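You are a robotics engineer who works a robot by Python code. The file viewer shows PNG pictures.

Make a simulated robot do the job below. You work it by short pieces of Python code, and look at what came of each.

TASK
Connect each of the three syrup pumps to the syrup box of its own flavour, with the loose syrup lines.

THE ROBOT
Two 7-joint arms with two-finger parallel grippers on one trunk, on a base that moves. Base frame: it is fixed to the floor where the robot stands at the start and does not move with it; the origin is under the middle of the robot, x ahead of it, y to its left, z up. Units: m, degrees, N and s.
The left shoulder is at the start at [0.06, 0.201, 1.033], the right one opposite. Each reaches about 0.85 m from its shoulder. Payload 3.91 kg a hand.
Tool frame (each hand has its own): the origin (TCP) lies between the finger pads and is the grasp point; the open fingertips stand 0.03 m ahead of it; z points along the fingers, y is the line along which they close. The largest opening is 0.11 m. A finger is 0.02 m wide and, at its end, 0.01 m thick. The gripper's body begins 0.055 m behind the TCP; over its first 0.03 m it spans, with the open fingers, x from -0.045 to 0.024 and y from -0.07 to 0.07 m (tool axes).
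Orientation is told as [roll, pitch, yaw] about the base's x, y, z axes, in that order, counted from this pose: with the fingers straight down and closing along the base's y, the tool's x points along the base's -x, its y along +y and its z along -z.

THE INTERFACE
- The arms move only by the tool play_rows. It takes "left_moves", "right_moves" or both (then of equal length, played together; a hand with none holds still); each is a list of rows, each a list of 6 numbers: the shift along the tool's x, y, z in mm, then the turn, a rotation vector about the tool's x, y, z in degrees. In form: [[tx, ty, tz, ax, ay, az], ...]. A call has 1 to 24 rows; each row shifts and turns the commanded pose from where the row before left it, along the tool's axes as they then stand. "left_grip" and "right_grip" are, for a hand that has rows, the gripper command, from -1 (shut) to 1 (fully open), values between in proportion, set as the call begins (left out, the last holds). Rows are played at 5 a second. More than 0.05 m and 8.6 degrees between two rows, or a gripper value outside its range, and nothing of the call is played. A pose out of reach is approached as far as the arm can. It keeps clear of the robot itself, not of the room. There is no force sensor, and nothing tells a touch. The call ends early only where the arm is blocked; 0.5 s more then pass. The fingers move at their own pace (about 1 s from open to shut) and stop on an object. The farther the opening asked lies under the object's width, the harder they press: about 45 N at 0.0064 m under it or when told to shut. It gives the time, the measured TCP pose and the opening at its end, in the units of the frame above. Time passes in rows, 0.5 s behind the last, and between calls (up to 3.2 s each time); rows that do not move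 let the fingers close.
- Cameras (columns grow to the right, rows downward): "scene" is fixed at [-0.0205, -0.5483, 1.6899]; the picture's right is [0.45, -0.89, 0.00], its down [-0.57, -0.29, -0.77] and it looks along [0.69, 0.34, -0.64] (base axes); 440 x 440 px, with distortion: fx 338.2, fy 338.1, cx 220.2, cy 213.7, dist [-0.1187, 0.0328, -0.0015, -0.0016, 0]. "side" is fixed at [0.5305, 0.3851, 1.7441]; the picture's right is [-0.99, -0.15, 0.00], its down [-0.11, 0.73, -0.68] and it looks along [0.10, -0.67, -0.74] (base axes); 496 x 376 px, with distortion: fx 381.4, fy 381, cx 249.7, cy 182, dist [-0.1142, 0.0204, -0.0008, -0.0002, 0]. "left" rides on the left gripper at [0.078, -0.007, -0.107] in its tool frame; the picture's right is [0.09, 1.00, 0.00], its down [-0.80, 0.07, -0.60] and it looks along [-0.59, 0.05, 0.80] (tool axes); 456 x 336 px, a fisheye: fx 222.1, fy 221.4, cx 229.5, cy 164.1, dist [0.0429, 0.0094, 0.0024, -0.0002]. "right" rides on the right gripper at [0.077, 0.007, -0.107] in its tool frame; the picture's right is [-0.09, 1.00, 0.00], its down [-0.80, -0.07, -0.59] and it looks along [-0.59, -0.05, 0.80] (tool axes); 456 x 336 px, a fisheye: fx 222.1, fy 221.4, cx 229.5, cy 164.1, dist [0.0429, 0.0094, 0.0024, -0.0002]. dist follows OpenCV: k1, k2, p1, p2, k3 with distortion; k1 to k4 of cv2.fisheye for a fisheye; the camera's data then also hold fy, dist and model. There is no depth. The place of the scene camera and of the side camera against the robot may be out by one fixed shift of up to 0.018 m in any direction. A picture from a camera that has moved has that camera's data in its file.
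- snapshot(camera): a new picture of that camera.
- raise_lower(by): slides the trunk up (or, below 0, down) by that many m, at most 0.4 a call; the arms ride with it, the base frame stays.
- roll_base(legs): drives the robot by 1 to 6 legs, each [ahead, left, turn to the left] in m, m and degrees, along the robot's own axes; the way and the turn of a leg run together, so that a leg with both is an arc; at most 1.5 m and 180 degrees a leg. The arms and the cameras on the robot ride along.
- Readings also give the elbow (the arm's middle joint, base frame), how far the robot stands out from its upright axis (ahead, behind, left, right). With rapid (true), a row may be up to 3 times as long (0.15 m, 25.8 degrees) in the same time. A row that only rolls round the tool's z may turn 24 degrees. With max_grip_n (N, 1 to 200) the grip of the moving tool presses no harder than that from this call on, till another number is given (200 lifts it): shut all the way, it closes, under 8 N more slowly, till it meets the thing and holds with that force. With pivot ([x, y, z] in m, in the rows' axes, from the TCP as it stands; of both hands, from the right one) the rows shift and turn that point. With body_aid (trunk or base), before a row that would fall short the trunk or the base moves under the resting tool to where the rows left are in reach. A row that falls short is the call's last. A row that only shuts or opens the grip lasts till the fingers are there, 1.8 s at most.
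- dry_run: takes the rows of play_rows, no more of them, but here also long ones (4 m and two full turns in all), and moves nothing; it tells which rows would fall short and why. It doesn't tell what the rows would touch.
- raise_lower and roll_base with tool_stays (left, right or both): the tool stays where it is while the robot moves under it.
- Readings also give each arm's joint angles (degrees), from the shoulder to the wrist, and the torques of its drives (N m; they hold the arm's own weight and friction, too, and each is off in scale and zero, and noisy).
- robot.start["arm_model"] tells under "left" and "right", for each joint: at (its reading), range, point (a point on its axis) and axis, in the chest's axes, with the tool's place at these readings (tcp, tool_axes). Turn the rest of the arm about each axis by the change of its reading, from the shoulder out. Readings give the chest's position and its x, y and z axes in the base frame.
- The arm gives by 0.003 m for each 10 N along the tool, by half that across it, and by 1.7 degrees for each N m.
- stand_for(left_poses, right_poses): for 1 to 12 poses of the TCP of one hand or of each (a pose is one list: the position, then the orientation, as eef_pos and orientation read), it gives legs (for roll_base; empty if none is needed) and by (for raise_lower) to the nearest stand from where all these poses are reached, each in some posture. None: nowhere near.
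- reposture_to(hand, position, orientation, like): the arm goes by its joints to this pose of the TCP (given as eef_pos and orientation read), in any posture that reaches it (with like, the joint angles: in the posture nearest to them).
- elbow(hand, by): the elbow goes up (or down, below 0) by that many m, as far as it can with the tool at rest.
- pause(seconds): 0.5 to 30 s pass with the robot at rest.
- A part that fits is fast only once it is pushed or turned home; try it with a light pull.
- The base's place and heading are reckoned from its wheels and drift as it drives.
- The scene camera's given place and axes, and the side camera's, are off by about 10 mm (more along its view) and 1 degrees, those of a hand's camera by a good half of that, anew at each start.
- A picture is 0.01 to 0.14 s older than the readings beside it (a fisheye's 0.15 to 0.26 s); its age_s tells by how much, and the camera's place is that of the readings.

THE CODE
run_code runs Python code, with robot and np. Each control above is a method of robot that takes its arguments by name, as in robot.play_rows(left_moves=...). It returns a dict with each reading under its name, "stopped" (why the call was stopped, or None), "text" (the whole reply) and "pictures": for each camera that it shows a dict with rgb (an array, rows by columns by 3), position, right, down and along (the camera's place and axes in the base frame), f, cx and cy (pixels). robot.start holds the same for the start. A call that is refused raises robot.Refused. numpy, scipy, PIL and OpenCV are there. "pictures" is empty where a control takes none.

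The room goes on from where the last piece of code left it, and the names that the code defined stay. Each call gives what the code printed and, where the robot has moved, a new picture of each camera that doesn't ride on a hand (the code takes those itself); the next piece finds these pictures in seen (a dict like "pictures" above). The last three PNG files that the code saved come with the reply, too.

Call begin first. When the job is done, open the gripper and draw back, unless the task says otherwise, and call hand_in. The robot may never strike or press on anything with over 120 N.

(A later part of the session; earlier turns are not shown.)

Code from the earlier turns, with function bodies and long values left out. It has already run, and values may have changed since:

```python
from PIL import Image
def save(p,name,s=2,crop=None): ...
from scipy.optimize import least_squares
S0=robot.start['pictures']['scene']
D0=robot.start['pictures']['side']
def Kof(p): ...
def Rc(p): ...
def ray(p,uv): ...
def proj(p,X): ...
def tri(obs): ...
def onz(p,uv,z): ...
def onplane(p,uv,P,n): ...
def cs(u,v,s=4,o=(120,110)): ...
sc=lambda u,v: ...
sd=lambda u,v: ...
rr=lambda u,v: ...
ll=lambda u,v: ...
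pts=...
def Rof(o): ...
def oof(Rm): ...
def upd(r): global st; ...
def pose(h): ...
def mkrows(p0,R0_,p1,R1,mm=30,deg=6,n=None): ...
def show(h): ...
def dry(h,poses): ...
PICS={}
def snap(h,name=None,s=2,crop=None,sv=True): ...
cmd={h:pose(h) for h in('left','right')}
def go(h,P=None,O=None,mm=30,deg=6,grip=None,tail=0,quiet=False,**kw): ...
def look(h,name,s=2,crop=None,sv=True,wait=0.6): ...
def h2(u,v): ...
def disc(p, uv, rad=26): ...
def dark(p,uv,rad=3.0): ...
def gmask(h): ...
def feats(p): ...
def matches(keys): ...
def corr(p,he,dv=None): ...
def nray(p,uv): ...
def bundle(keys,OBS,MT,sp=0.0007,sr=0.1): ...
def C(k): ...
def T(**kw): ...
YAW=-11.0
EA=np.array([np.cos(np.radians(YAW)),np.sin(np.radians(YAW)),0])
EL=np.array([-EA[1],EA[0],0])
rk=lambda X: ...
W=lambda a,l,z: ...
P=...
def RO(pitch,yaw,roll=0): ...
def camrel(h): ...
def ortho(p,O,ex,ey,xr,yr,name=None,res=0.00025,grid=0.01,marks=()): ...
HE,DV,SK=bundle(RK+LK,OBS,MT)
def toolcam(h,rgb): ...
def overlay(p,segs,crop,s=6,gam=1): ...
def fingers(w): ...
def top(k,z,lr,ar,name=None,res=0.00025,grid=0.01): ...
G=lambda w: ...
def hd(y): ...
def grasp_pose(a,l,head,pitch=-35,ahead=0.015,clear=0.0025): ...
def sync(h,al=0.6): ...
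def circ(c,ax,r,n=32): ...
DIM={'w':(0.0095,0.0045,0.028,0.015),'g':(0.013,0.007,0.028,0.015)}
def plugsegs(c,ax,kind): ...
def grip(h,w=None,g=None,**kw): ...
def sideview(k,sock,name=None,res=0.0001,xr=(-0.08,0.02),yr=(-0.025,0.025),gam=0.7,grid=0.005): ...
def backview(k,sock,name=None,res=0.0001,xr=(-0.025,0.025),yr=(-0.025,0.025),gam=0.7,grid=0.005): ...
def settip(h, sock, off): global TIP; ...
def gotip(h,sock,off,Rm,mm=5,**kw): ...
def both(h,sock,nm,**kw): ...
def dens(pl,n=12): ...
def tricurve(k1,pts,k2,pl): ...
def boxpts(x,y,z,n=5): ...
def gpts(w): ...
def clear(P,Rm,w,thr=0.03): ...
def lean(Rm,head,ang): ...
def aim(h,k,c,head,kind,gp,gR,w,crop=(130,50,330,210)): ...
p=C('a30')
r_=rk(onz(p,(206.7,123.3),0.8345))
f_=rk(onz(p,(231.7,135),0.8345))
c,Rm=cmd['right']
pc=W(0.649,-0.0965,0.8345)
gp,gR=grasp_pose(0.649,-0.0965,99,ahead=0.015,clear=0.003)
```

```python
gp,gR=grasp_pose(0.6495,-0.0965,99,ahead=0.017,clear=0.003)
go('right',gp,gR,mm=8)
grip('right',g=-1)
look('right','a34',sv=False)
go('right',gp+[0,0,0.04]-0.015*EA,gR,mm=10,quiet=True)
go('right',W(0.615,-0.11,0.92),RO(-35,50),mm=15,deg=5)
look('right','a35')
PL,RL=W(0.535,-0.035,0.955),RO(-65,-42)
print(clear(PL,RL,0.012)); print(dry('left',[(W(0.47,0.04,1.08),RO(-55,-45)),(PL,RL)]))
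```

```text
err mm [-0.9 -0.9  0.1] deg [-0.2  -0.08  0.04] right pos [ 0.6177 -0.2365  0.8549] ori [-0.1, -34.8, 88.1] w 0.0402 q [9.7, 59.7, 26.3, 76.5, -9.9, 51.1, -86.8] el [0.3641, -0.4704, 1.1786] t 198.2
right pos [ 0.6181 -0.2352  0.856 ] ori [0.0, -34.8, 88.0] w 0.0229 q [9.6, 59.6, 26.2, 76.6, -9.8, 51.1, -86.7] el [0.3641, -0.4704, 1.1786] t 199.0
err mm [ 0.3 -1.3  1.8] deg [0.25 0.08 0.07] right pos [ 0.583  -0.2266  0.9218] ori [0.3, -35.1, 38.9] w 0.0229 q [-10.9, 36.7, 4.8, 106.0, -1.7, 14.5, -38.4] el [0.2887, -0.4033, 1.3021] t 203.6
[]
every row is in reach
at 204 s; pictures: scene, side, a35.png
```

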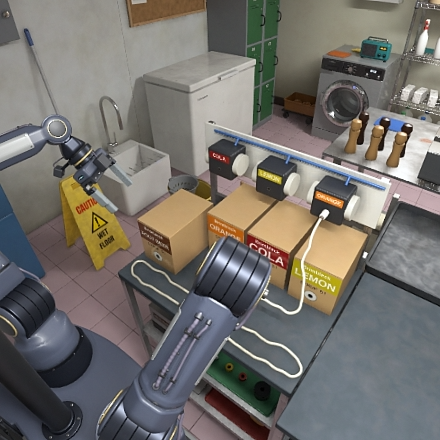

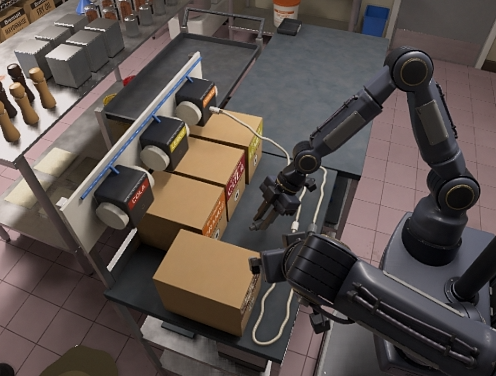

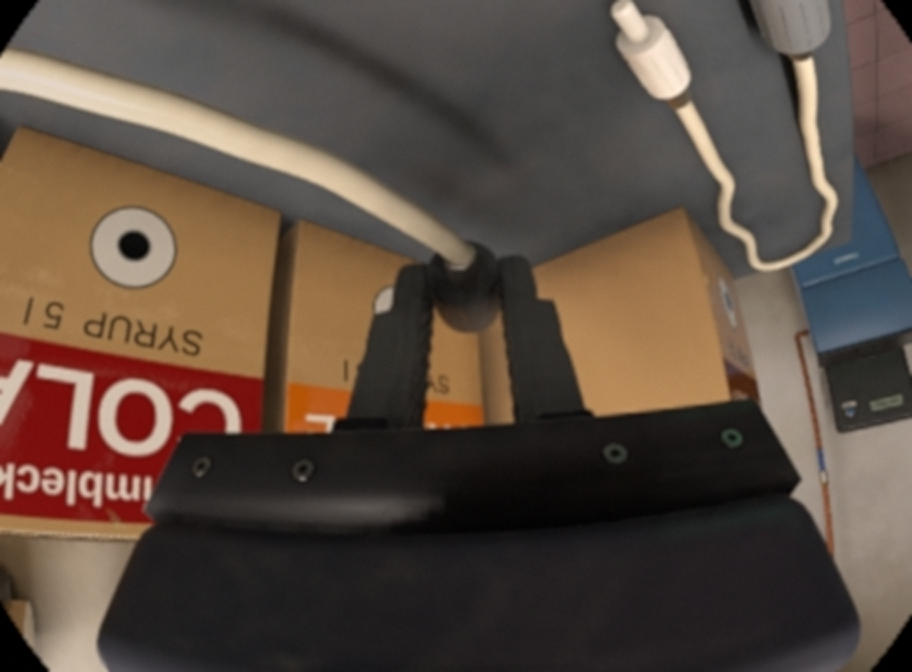

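```python
go('left',W(0.46,0.04,1.10),RO(-55,-42),grip=G(0.012),quiet=True)
go('left',W(0.48,0.02,0.97),RO(-65,-40),mm=20,quiet=True)
go('left',W(0.53,-0.03,0.955),RO(-65,-40),mm=15)
look('left','a35l')
def inhand(h,k,name='s1',pitch=-35):
    # side view in the grasp's own axes: x ahead along the nominal plug axis, y up, origin at TCP
    p,Rm=pose(h);a=np.radians(-pitch)
    fw=Rm@np.array([-np.cos(a),0,np.sin(a)]);up=Rm@np.array([-np.sin(a),0,-np.cos(a)])
    q=dict(C(k));q['rgb']=(255*(q['rgb']/255.)**.65).astype(np.uint8)
    ortho(q,p,fw,up,(-0.03,0.06),(-0.045,0.01),name,0.0001,0.005)
inhand('right','a35l')
```

```text
err mm [1.3 1.8 0.8] deg [ 0.03 -0.03  0.19] left pos [ 0.5158 -0.1288  0.9558] ori [0.1, -65.0, -50.9] w 0.0121 q [-129.6, -57.1, -108.1, 139.8, 27.3, -40.7, -94.5] el [0.4149, 0.3132, 1.1285] t 209.7
at 210 s; pictures: scene, side, a35l.png, s1.png
```

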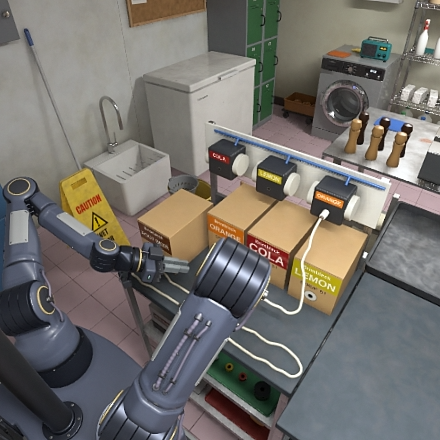

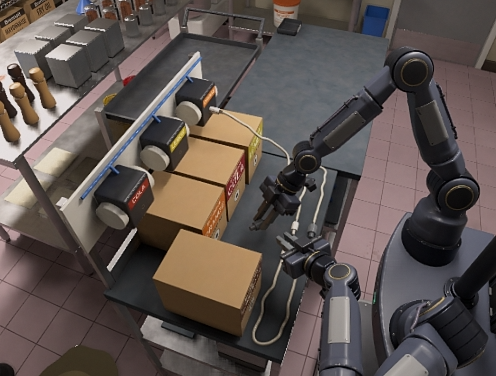

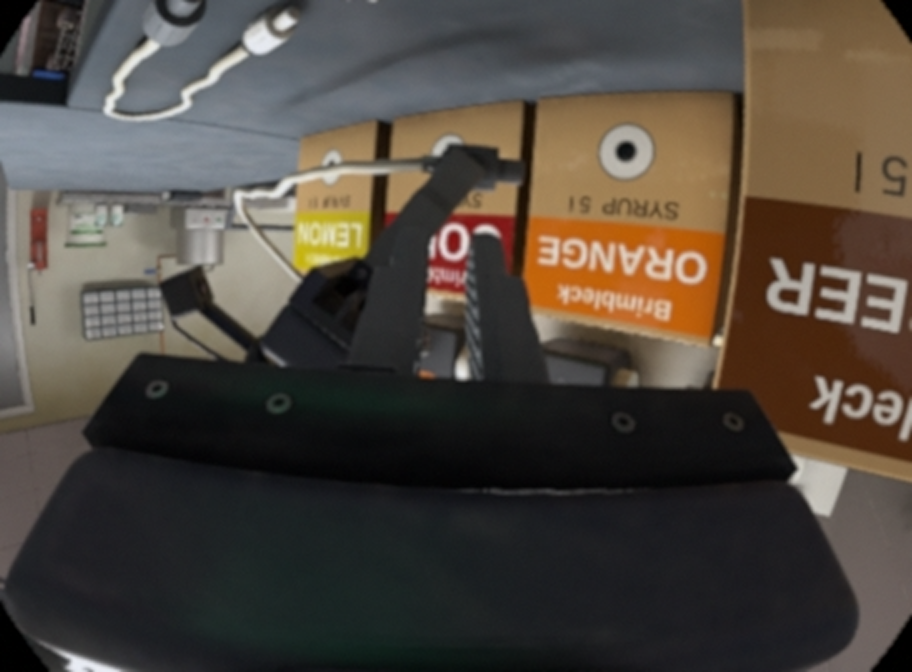

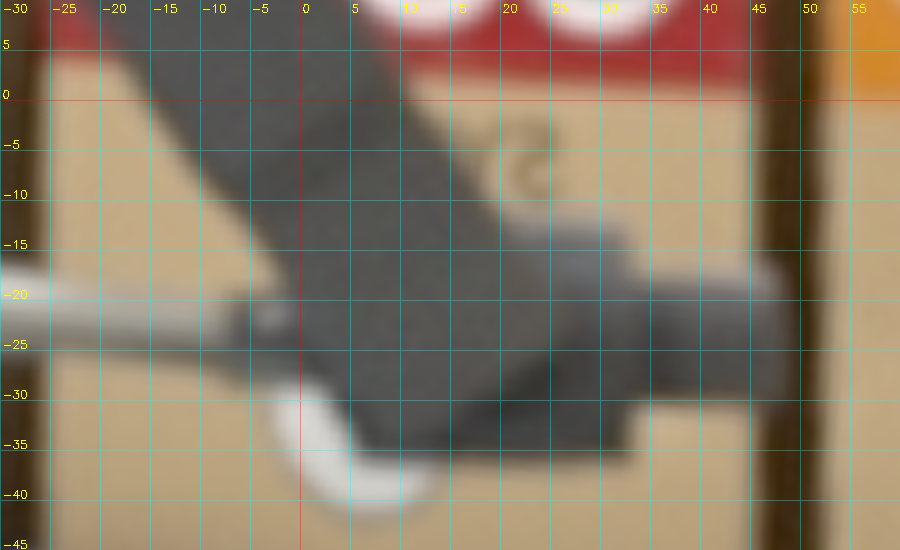

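```python
go('left',W(0.47,0.03,0.98),RO(-65,-40),mm=20,quiet=True)
go('left',W(0.47,0.08,1.15),RO(-45,-45),mm=25)
def tpt(ahead,depth,lat=0,pitch=-35):
    a=np.radians(-pitch);return np.array([-np.cos(a),0,np.sin(a)])*ahead+np.array([np.sin(a),0,np.cos(a)])*depth+np.array([0,lat,0])
DIM['g']=(0.0125,0.0068,0.03,0.015);DIM['w']=(0.0093,0.0045,0.03,0.015)
ims=[overlay(toolcam('right',PICS['a35']['rgb']),plugsegs(tpt(.0185,d),tpt(1,0),'g'),(205,105,265,175),9,.55) for d in(.022,.024)]
Image.fromarray(np.hstack(ims)).save('z.png')
```

```text
err mm [-1.2  0.3  0.1] deg [ 0.2  -0.29  0.45] left pos [ 0.4754 -0.0109  1.1501] ori [0.5, -45.0, -55.9] w 0.0121 q [-15.4, -18.1, -4.9, 117.8, 7.6, 47.4, -43.4] el [0.1096, 0.2379, 1.3253] t 214.3
at 214 s; pictures: scene, side, z.png
```

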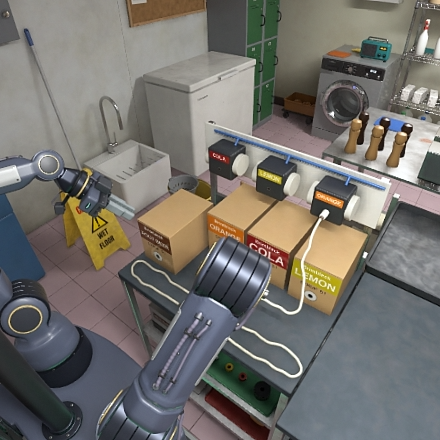

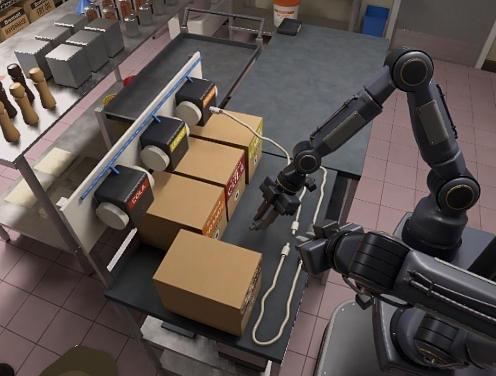

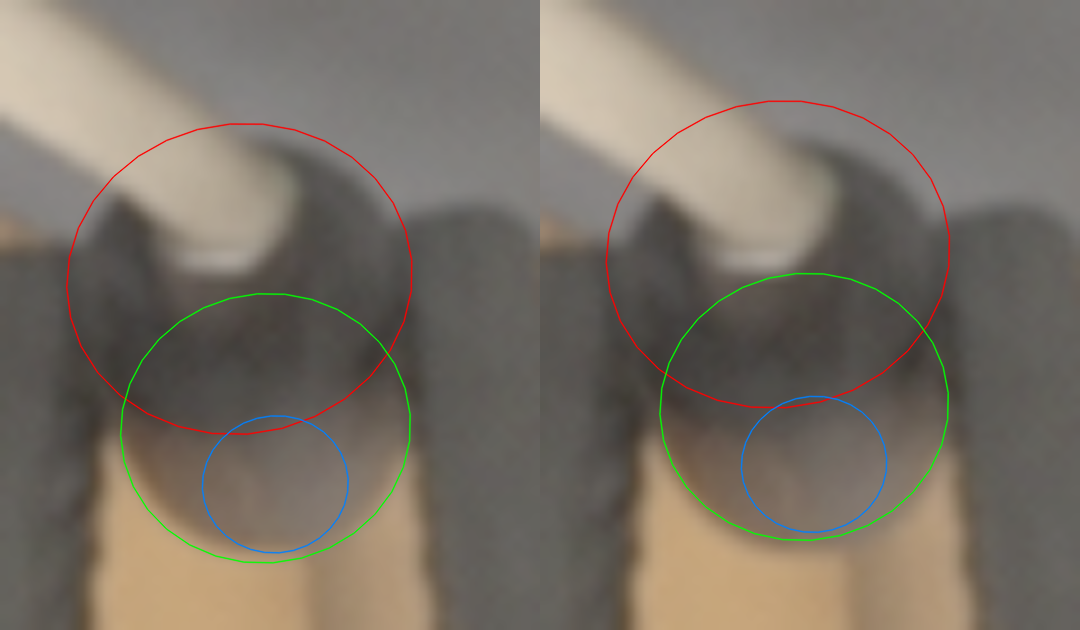

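```python
TIP=tpt(0.0485,0.0222);Ri=RO(-35,0);so=SK['bOrange']
print(clear(so+0.015*EA-Ri@TIP,Ri,0.024))
sync('right',0.4)
go('right',so-0.06*EA-0.02*EL+[0,0,0.015]-Ri@TIP,Ri,mm=15,deg=5,quiet=True)
gotip('right',so,[-35,0,0],Ri,mm=8)
def own(h,nm,sock,kind,pitch=-35,crop=(185,105,285,215),s=8,gam=.6):
    look(h,nm,sv=False)
    tc=toolcam(h,PICS[nm]['rgb']);fw=tpt(1,0,0,pitch);up=tpt(0,-1,0,pitch)
    p,Rm=pose(h);gap=np.dot(sock-(p+Rm@TIP),Rm@fw);print('gap',gap*1000)
    q=dict(tc);q['rgb']=(255*(q['rgb']/255.)**gam).astype(np.uint8)
    # plane of the socket face, origin where the plug's axis meets it; x to the right
    return ortho(q,TIP+gap*fw,np.array([0,-1.,0]),up,(-.03,.03),(-.035,.03),nm,0.0001,0.005)
own('right','a36',so,'g'); save(PICS['a36'],'z')
```

```text
[('finger', 'orange', 8.1), ('housing', 'orange', 28.2), ('housing', 'root', 28.0)]
tip cmd [-35, 0, 0] meas [-35.3  -0.2   0.1] rot [-0.08  0.   -0.26] w 0.0229 tq [-2.75, -12.63, -2.5, -4.11, -0.01, -0.43, 0.09]
gap 35.28295526527872
at 219 s; pictures: scene, side, a36.png, z.png
```

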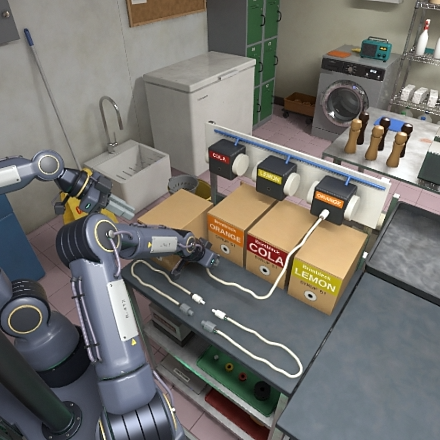

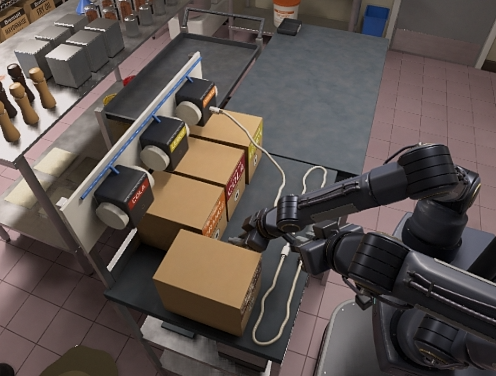

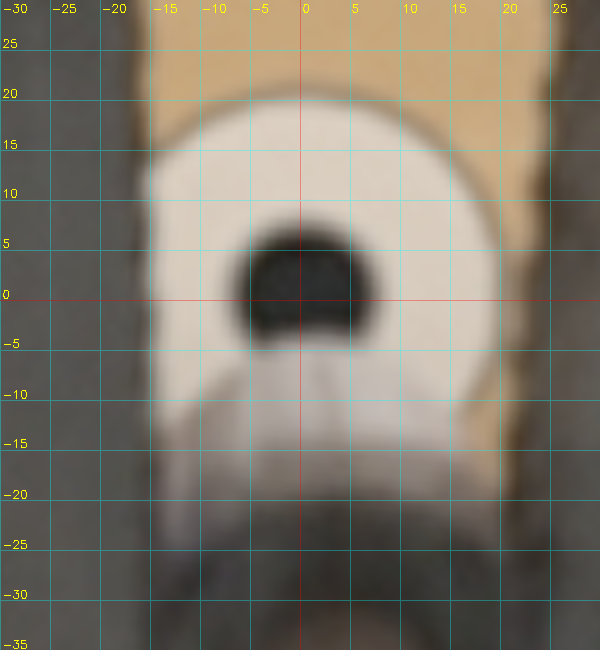

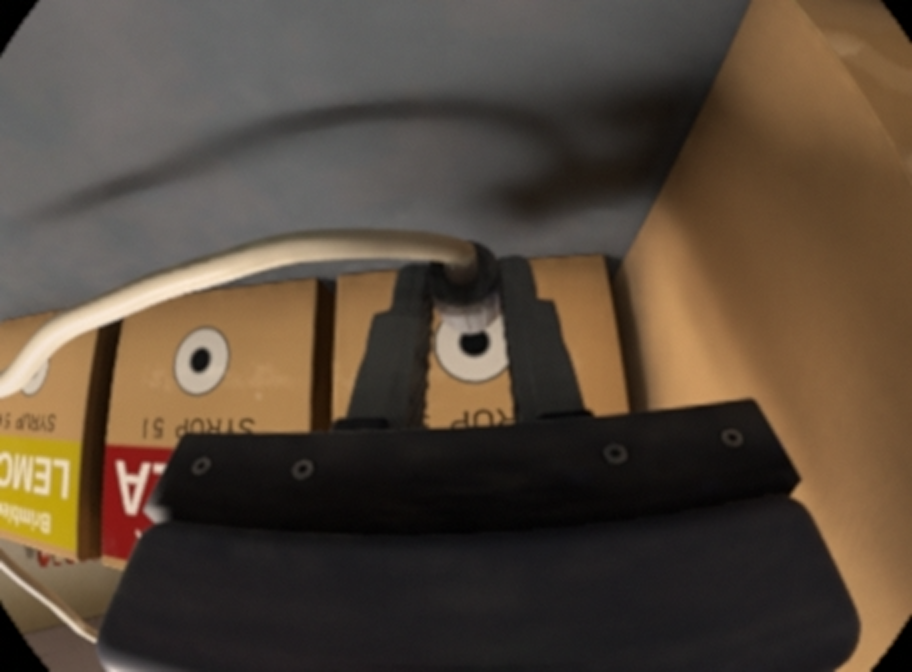

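```python
gotip('right',so,[-3,-0.3,0.2],Ri,mm=6)
a=own('right','a37',so,'g')
gotip('right',so,[2,-0.3,0.2],Ri,mm=2.5)
gotip('right',so,[6,-0.3,0.2],Ri,mm=2)
b=own('right','a38',so,'g')
```

```text
tip cmd [-3, -0.3, 0.2] meas [-2.9 -0.7 -1.5] rot [-0.08  0.   -0.26] w 0.0229 tq [-2.98, -13.42, -2.68, -4.35, -0.05, -0.46, 0.07]
gap 3.002973698306065
tip cmd [2, -0.3, 0.2] meas [0.9 0.1 0.1] rot [-0.08  0.   -0.26] w 0.0229 tq [-3.2, -13.83, -2.92, -4.03, 0.0, -0.47, 0.07]
tip cmd [6, -0.3, 0.2] meas [ 4.6 -1.8 -0.5] rot [-0.16  0.4  -0.21] w 0.0229 tq [-2.51, -15.76, -4.13, -5.35, -0.17, -1.19, 0.05]
gap -4.60615684285647
at 224 s; pictures: scene, side, a37.png, a38.png
```

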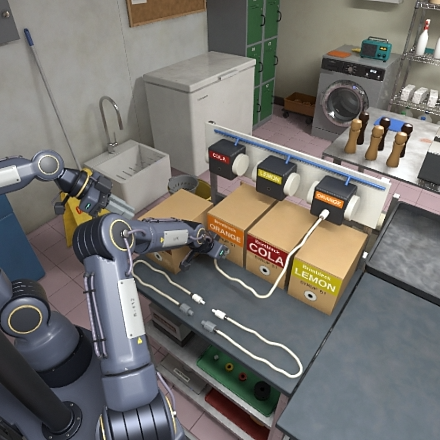

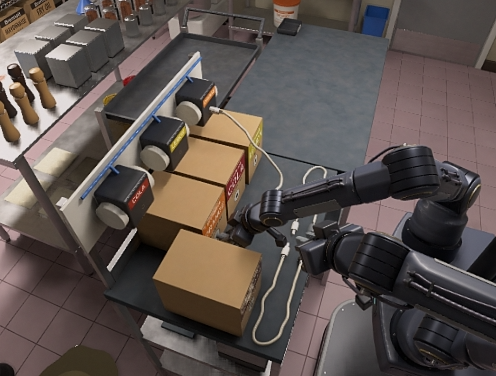

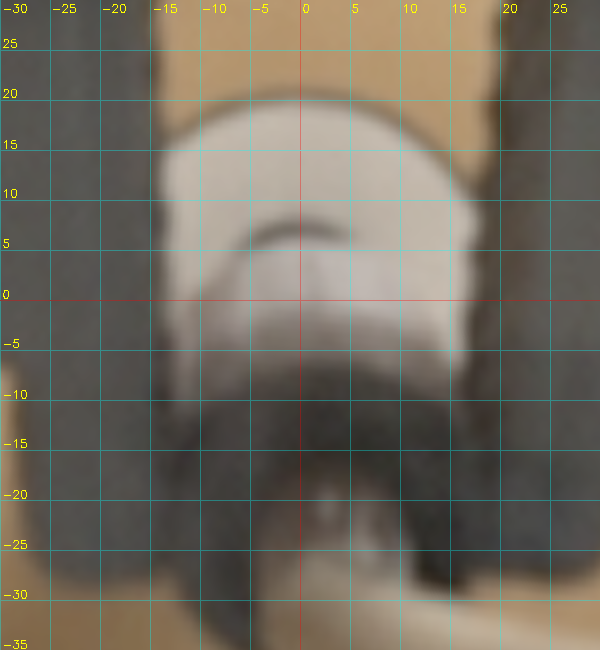

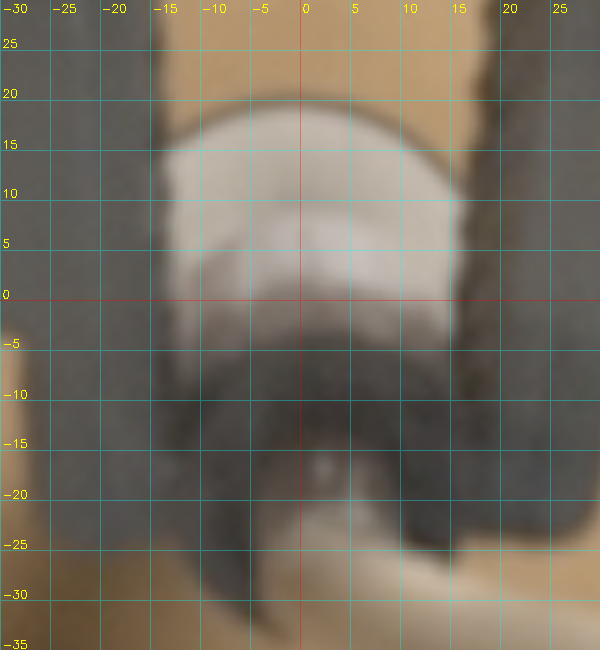

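```python
def push(h,so,Ri,l,z,ds,lagmax=9):
    for d in ds:
        gotip(h,so,[d,l,z],Ri,mm=1.5)
        p,Rm=pose(h);m=rk(p+Rm@TIP-so)[0]*1000
        if d-m>lagmax: print('lag',d-m);break
push('right',so,Ri,-0.5,0.2,(9,12,15,18,21))
own('right','a39',so,'g');
```

```text
tip cmd [9, -0.5, 0.2] meas [ 8.5 -0.5 -1.4] rot [ 0.   0.3 -0.1] w 0.0229 tq [-2.65, -14.61, -4.19, -4.98, -0.06, -1.15, 0.11]
tip cmd [12, -0.5, 0.2] meas [10.4 -0.7 -1.1] rot [-0.08  0.4  -0.26] w 0.0229 tq [-2.16, -14.62, -4.3, -6.33, -0.12, -1.46, 0.09]
tip cmd [15, -0.5, 0.2] meas [10.9  0.1 -0.7] rot [ 0.   0.7 -0.2] w 0.0229 tq [-1.29, -14.95, -5.1, -7.01, -0.22, -1.95, 0.06]
tip cmd [18, -0.5, 0.2] meas [12.6 -1.3 -0.1] rot [-0.08  0.7  -0.16] w 0.0229 tq [-1.22, -15.52, -5.58, -7.45, -0.23, -2.33, 0.05]
tip cmd [21, -0.5, 0.2] meas [15.6 -0.1 -1. ] rot [-0.08  0.6  -0.26] w 0.0229 tq [-1.79, -14.8, -4.5, -6.76, -0.13, -2.03, 0.03]
gap -15.697662413797996
at 229 s; pictures: scene, side, a39.png
```

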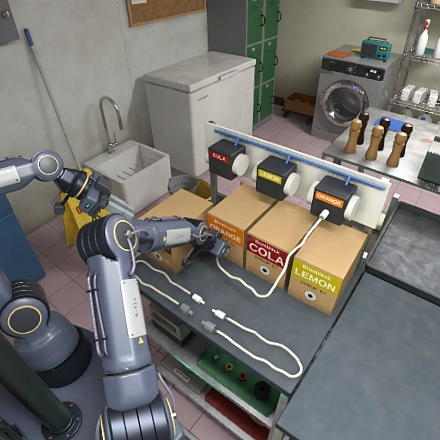

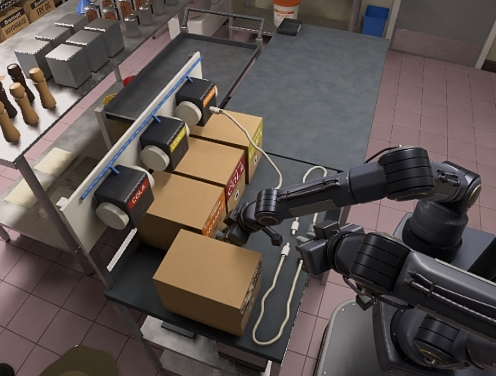

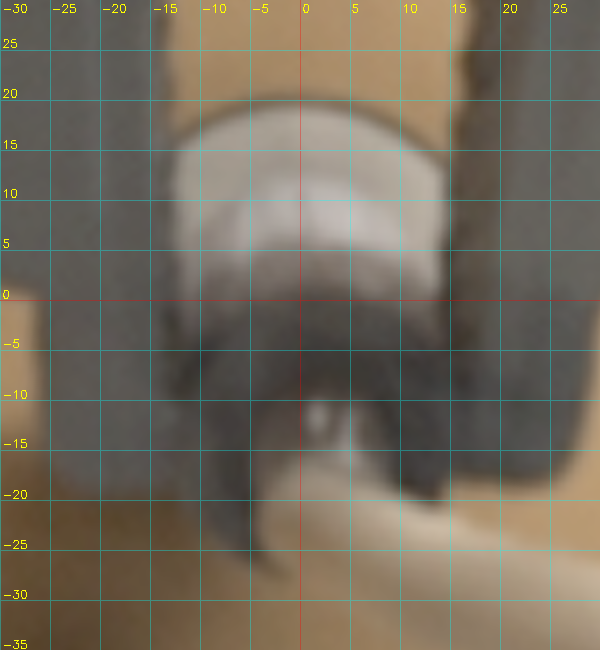

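```python
push('right',so,Ri,-0.5,0.2,(24,))
a=own('right','a40',so,'g')
gotip('right',so,[16,-0.5,0],Ri,mm=2)
gotip('right',so,[11,-0.5,0],Ri,mm=1.5,tail=2)
b=own('right','a41',so,'g')
gotip('right',so,[20,-0.5,0],Ri,mm=2)
gotip('right',so,[16,-0.5,0],Ri,mm=2)
```

```text
tip cmd [24, -0.5, 0.2] meas [16.  -0.1 -0.8] rot [-0.16  0.5  -0.41] w 0.0229 tq [-0.88, -14.85, -5.36, -7.8, -0.24, -2.43, 0.0]
gap -15.990594818863734
tip cmd [16, -0.5, 0] meas [16.   0.1 -0.9] rot [-0.08  0.3  -0.16] w 0.0229 tq [-3.36, -14.62, -3.98, -4.98, -0.1, -1.11, 0.09]
tip cmd [11, -0.5, 0] meas [16.  -0.4  0.7] rot [ 0.08 -0.4  -0.04] w 0.0229 tq [-4.09, -14.53, -2.38, -1.91, -0.05, 0.55, 0.09]
gap -15.90226751220529
tip cmd [20, -0.5, 0] meas [16.  -0.7  0.6] rot [-0.16  0.3  -0.31] w 0.0229 tq [-0.96, -14.65, -4.52, -6.19, -0.23, -1.77, 0.03]
tip cmd [16, -0.5, 0] meas [16.  -0.4  0.5] rot [ 0.08  0.4  -0.04] w 0.0229 tq [-2.28, -15.47, -4.28, -4.63, -0.21, -1.11, 0.03]
at 236 s; pictures: scene, side, a40.png, a41.png
```

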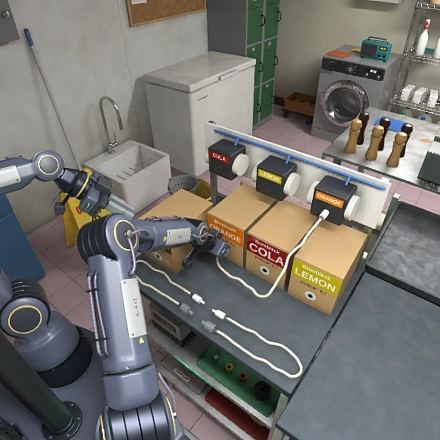

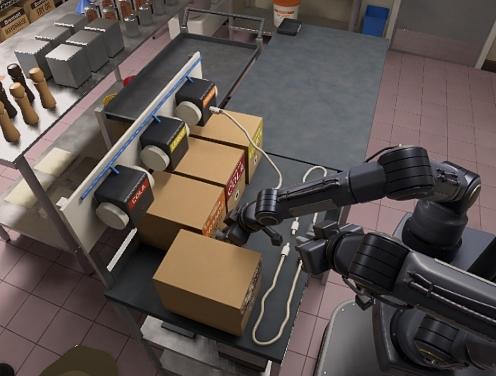

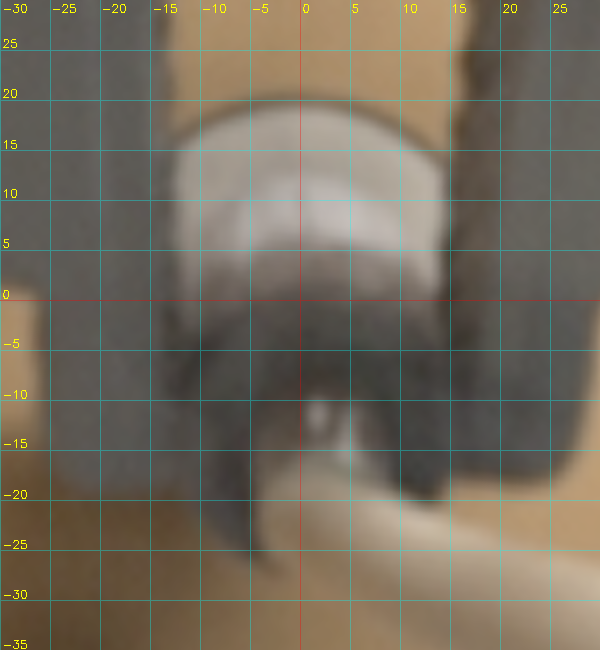

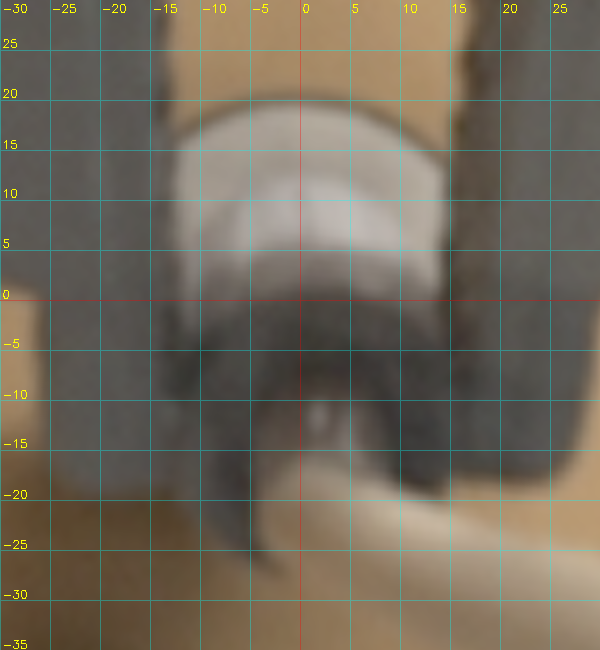

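```python
gotip('right',so,[15,-0.5,0],Ri,mm=2)
grip('right',0.04)
c,Rm=cmd['right']
go('right',c-0.03*Rm[:,2]+[0,0,0.005],mm=10,quiet=True)
go('right',c-0.09*Rm[:,2]+[0,0,0.03],mm=15,quiet=True)
go('right',W(0.58,-0.16,1.0),RO(-20,10),mm=20,grip=1)
look('right','a42')
go('right',W(0.56,-0.28,1.04),RO(-25,-15),mm=20)
look('right','a43')
```

```text
tip cmd [15, -0.5, 0] meas [16.1 -0.5  0.7] rot [ 0.   0.2 -0.2] w 0.0229 tq [-3.03, -14.46, -4.03, -4.51, -0.12, -0.95, 0.11]
right pos [ 0.6797 -0.1775  0.8882] ori [-0.1, -34.8, -11.1] w 0.0399 q [-58.1, 69.6, -49.0, 83.3, 24.7, 20.7, 14.7] el [0.3083, -0.1342, 1.2356] t 236.9
err mm [ 0.9 -1.  -0.4] deg [ 0.09 -0.   -0.27] right pos [ 0.5397 -0.2687  0.9996] ori [0.1, -20.0, -1.3] w 0.1098 q [-65.6, 36.3, -56.4, 104.2, 13.5, 39.3, -4.0] el [0.1977, -0.2477, 1.3524] t 241.7
err mm [-1.2 -1.2 -0.6] deg [-0.21 -0.01 -0.18] right pos [ 0.4951 -0.3829  1.0394] ori [-0.2, -25.1, -26.1] w 0.1098 q [-77.9, 31.6, -81.7, 110.5, 7.4, 39.4, 10.6] el [0.1511, -0.2555, 1.3656] t 244.6
at 245 s; pictures: scene, side, a42.png, a43.png
```

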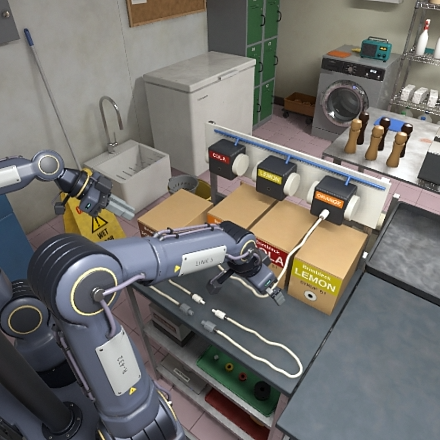

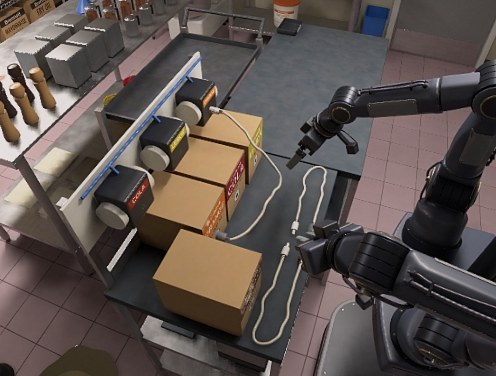

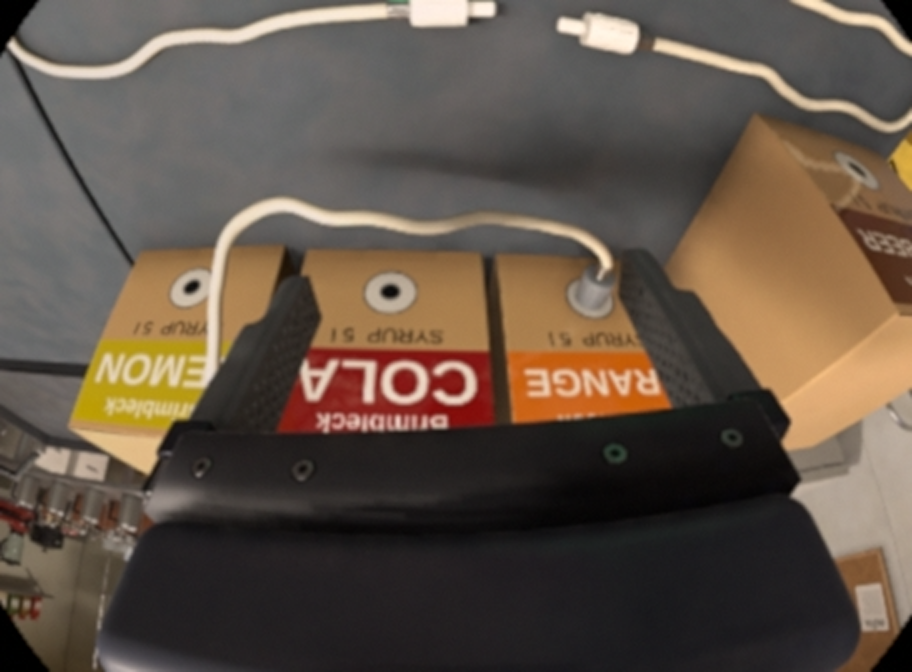

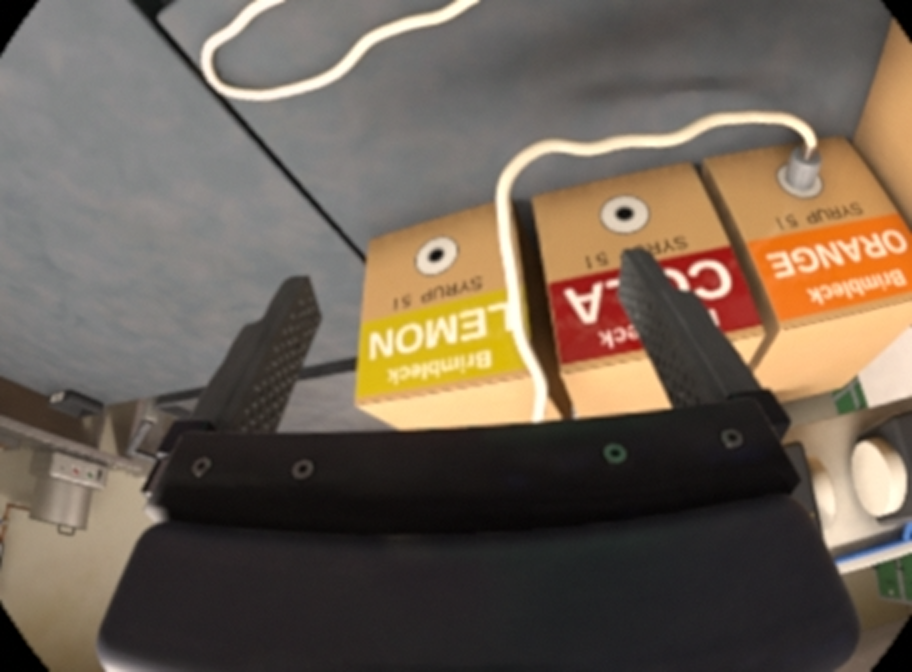

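```python
pl43=[(811,145),(803,128),(780,119),(740,119),(710,124),(680,138),(640,141),(590,149),(550,147),(520,160),(504,185),(502,220),(511,270),(518,330),(540,380),(538,418)]
HA=tricurve('a42',[(606,265),(590,240),(550,226),(490,219),(440,227),(390,221),(330,217),(285,205),(245,218),(222,248),(213,300),(213,360)],'a43',pl43)
r=upd(robot.reposture_to(hand='right',position=list(W(0.45,-0.45,1.15)),orientation=[0,-25,YAW+30],like=[0,0,0,95,0,70,-30]));cmd['right']=pose('right');show('right')
go('left',W(0.49,-0.03,1.08),RO(-15,-90),grip=G(0.08),quiet=True)
go('left',W(0.495,-0.075,0.95),RO(-8,-90),mm=20)
look('left','c1')
top('c1',0.8335,(-0.2,0.0),(0.46,0.58),'t1',res=0.0002,grid=0.01);
```

```text
(606, 265) [ 0.6917 -0.0439  0.8671] [[-0.0, -0.1], [0.0, 0.1]]
(590, 240) [ 0.6778 -0.0586  0.8569] [[-0.0, -0.1], [0.0, 0.1]]
(550, 226) [ 0.6758 -0.087   0.8474] [[-0.0, -0.1], [0.0, 0.1]]
(490, 219) [ 1.1323 -0.0322  0.338 ] [[-0.0, 0.1], [-0.0, -0.1]]
(440, 227) [ 0.5601 -0.1692  0.9766] [[-0.0, -0.0], [-0.0, 0.0]]
(390, 221) [ 0.6339 -0.1928  0.8945] [[-0.0, 0.0], [-0.0, -0.0]]
(330, 217) [ 0.8849 -0.3069  0.6148] [[-0.0, -0.0], [-0.0, 0.0]]
(285, 205) [ 0.6128 -0.244   0.9059] [[-0.0, 0.2], [-0.1, -0.2]]
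(245, 218) [ 0.5682 -0.2351  0.9638] [[-0.0, 0.0], [-0.0, -0.0]]
(222, 248) [ 0.5102 -0.2005  1.0335] [[-0.0, -0.1], [-0.0, 0.1]]
(213, 300) [ 0.5059 -0.1963  1.0455] [[0.0, 0.1], [-0.0, -0.0]]
(213, 360) [ 0.6652 -0.2849  0.966 ] [[0.1, 0.5], [-0.2, -0.4]]
right pos [ 0.3562 -0.5291  1.1501] ori [-0.2, -24.9, 19.0] w 0.1098 q [-5.4, -14.4, -21.1, 98.1, -5.8, 72.8, -49.4] el [-0.0005, -0.412, 1.3393] t 248.2
err mm [ 0.6 -0.7 -0.9] deg [ 0.02  0.1  -0.01] left pos [ 0.4722 -0.1688  0.9491] ori [-0.1, -8.0, -101.0] w 0.08 q [-29.4, 31.4, 1.3, 106.4, -14.6, 49.3, -49.0] el [0.3379, 0.0725, 1.3349] t 252.8
at 253 s; pictures: scene, side, c1.png, t1.png
```

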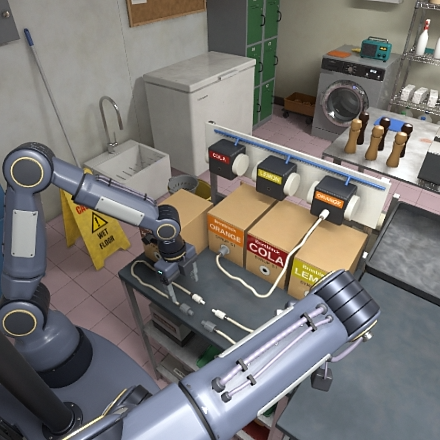

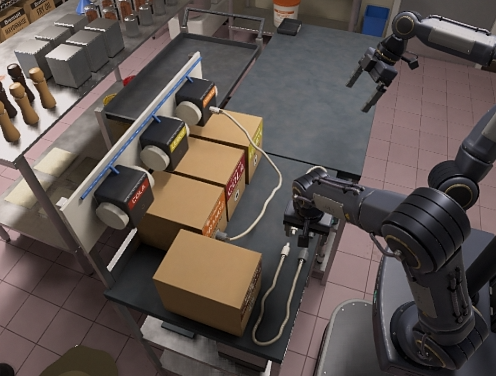

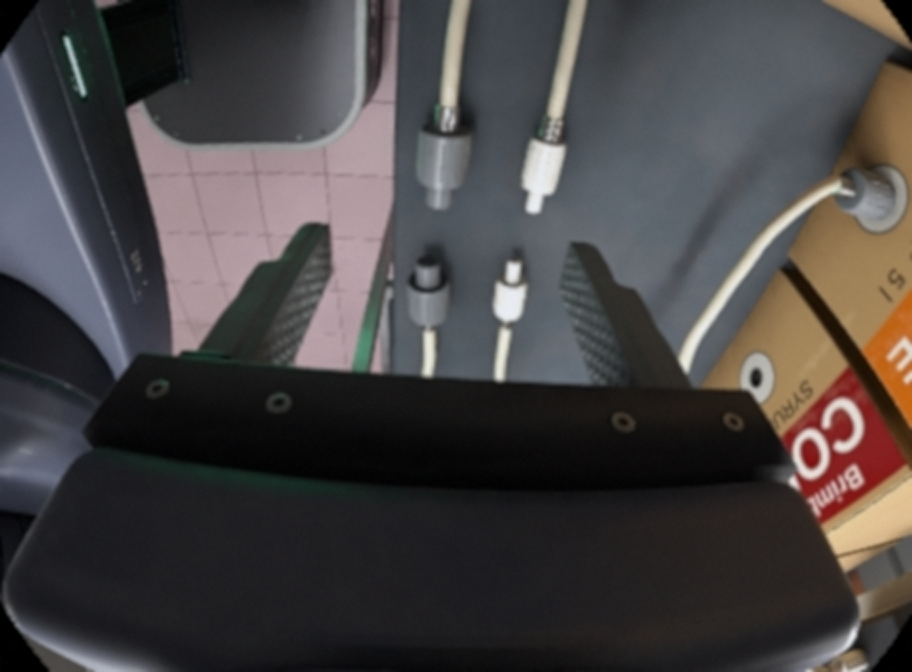

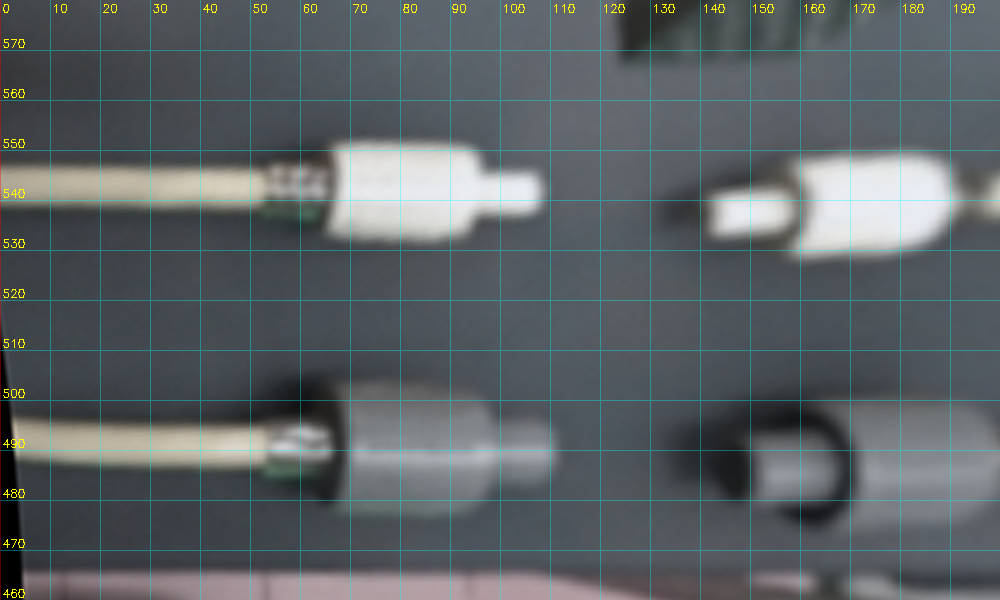

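```python
K3=dict(SK);K3.update({'A_w':P['A_w'][0],'A_g':P['A_g'][0],'B_w':P['B_w'][0],'B_g':P['B_g'][0],'C_w':P['C_w'][0],'C_g':P['C_g'][0],'lemonTR':P['lemTR'][0],'lemonTL':P['lemTL'][0],'colaTL':P['colTL'][0],'orangeTR':P['orTR'][0]})
for nm,p0 in(('scene',S0),('side',D0)):
    ob=[(K3[k],np.array(uv)) for k in K3 for p,uv in pts[k] if p is p0]
    f=lambda x:np.r_[np.ravel([(proj(corr(p0,x),X)-u)/0.5 for X,u in ob]),x[:3]/0.02,x[3:]/0.02]
    s=least_squares(f,np.zeros(6));HE[nm]=s.x;print(nm,s.x,np.sqrt(np.mean(s.fun[:-6]**2))*.5)
def fixed(tag,cs_=(190,190,350,340),cd=(190,80,350,280)):
    for nm,c in(('scene',cs_),('side',cd)):
        p=snap(nm,tag+nm,sv=False);save(p,tag+nm,5,c)
fixed('c1')
gp,gR=grasp_pose(0.4903,-0.078,-91,ahead=0.017,clear=0.003)
print(clear(gp,gR,0.04))
go('left',gp+[0,0,0.08],gR,mm=15,grip=G(0.04));sync('left',0.5)
go('left',gp+[0,0,0.03],gR,mm=10)
look('left','c2',sv=False)
aim('left','c2',W(0.4903,-0.078,0.8335),-91,'g',gp,gR,0.04,crop=(130,30,330,190))
```

```text
scene [-0.0016 -0.0062  0.0231  0.0049 -0.0108  0.0095] 0.5436074700466937
side [-0.0013  0.0047 -0.0174 -0.0082 -0.0034 -0.0008] 0.5254205555490584
[('finger', 'table', 3.0), ('wrist', 'root', 29.0)]
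err mm [-1.2  0.3 -1.1] deg [ 0.2  -0.04 -0.  ] left pos [ 0.4687 -0.1532  0.9337] ori [0.0, -34.8, -102.0] w 0.0401 q [0.7, 28.7, 17.9, 116.7, 10.9, 32.7, -84.7] el [0.3599, 0.1526, 1.3099] t 254.9
err mm [-1.6 -1.4  0.5] deg [0.21 0.04 0.14] left pos [ 0.4683 -0.1549  0.8853] ori [-0.1, -34.8, -101.8] w 0.0401 q [3.3, 36.2, 17.8, 118.3, 10.0, 24.6, -88.5] el [0.4, 0.1476, 1.2799] t 256.2
at 257 s; pictures: scene, side, c1scene.png, c1side.png, z.png
```

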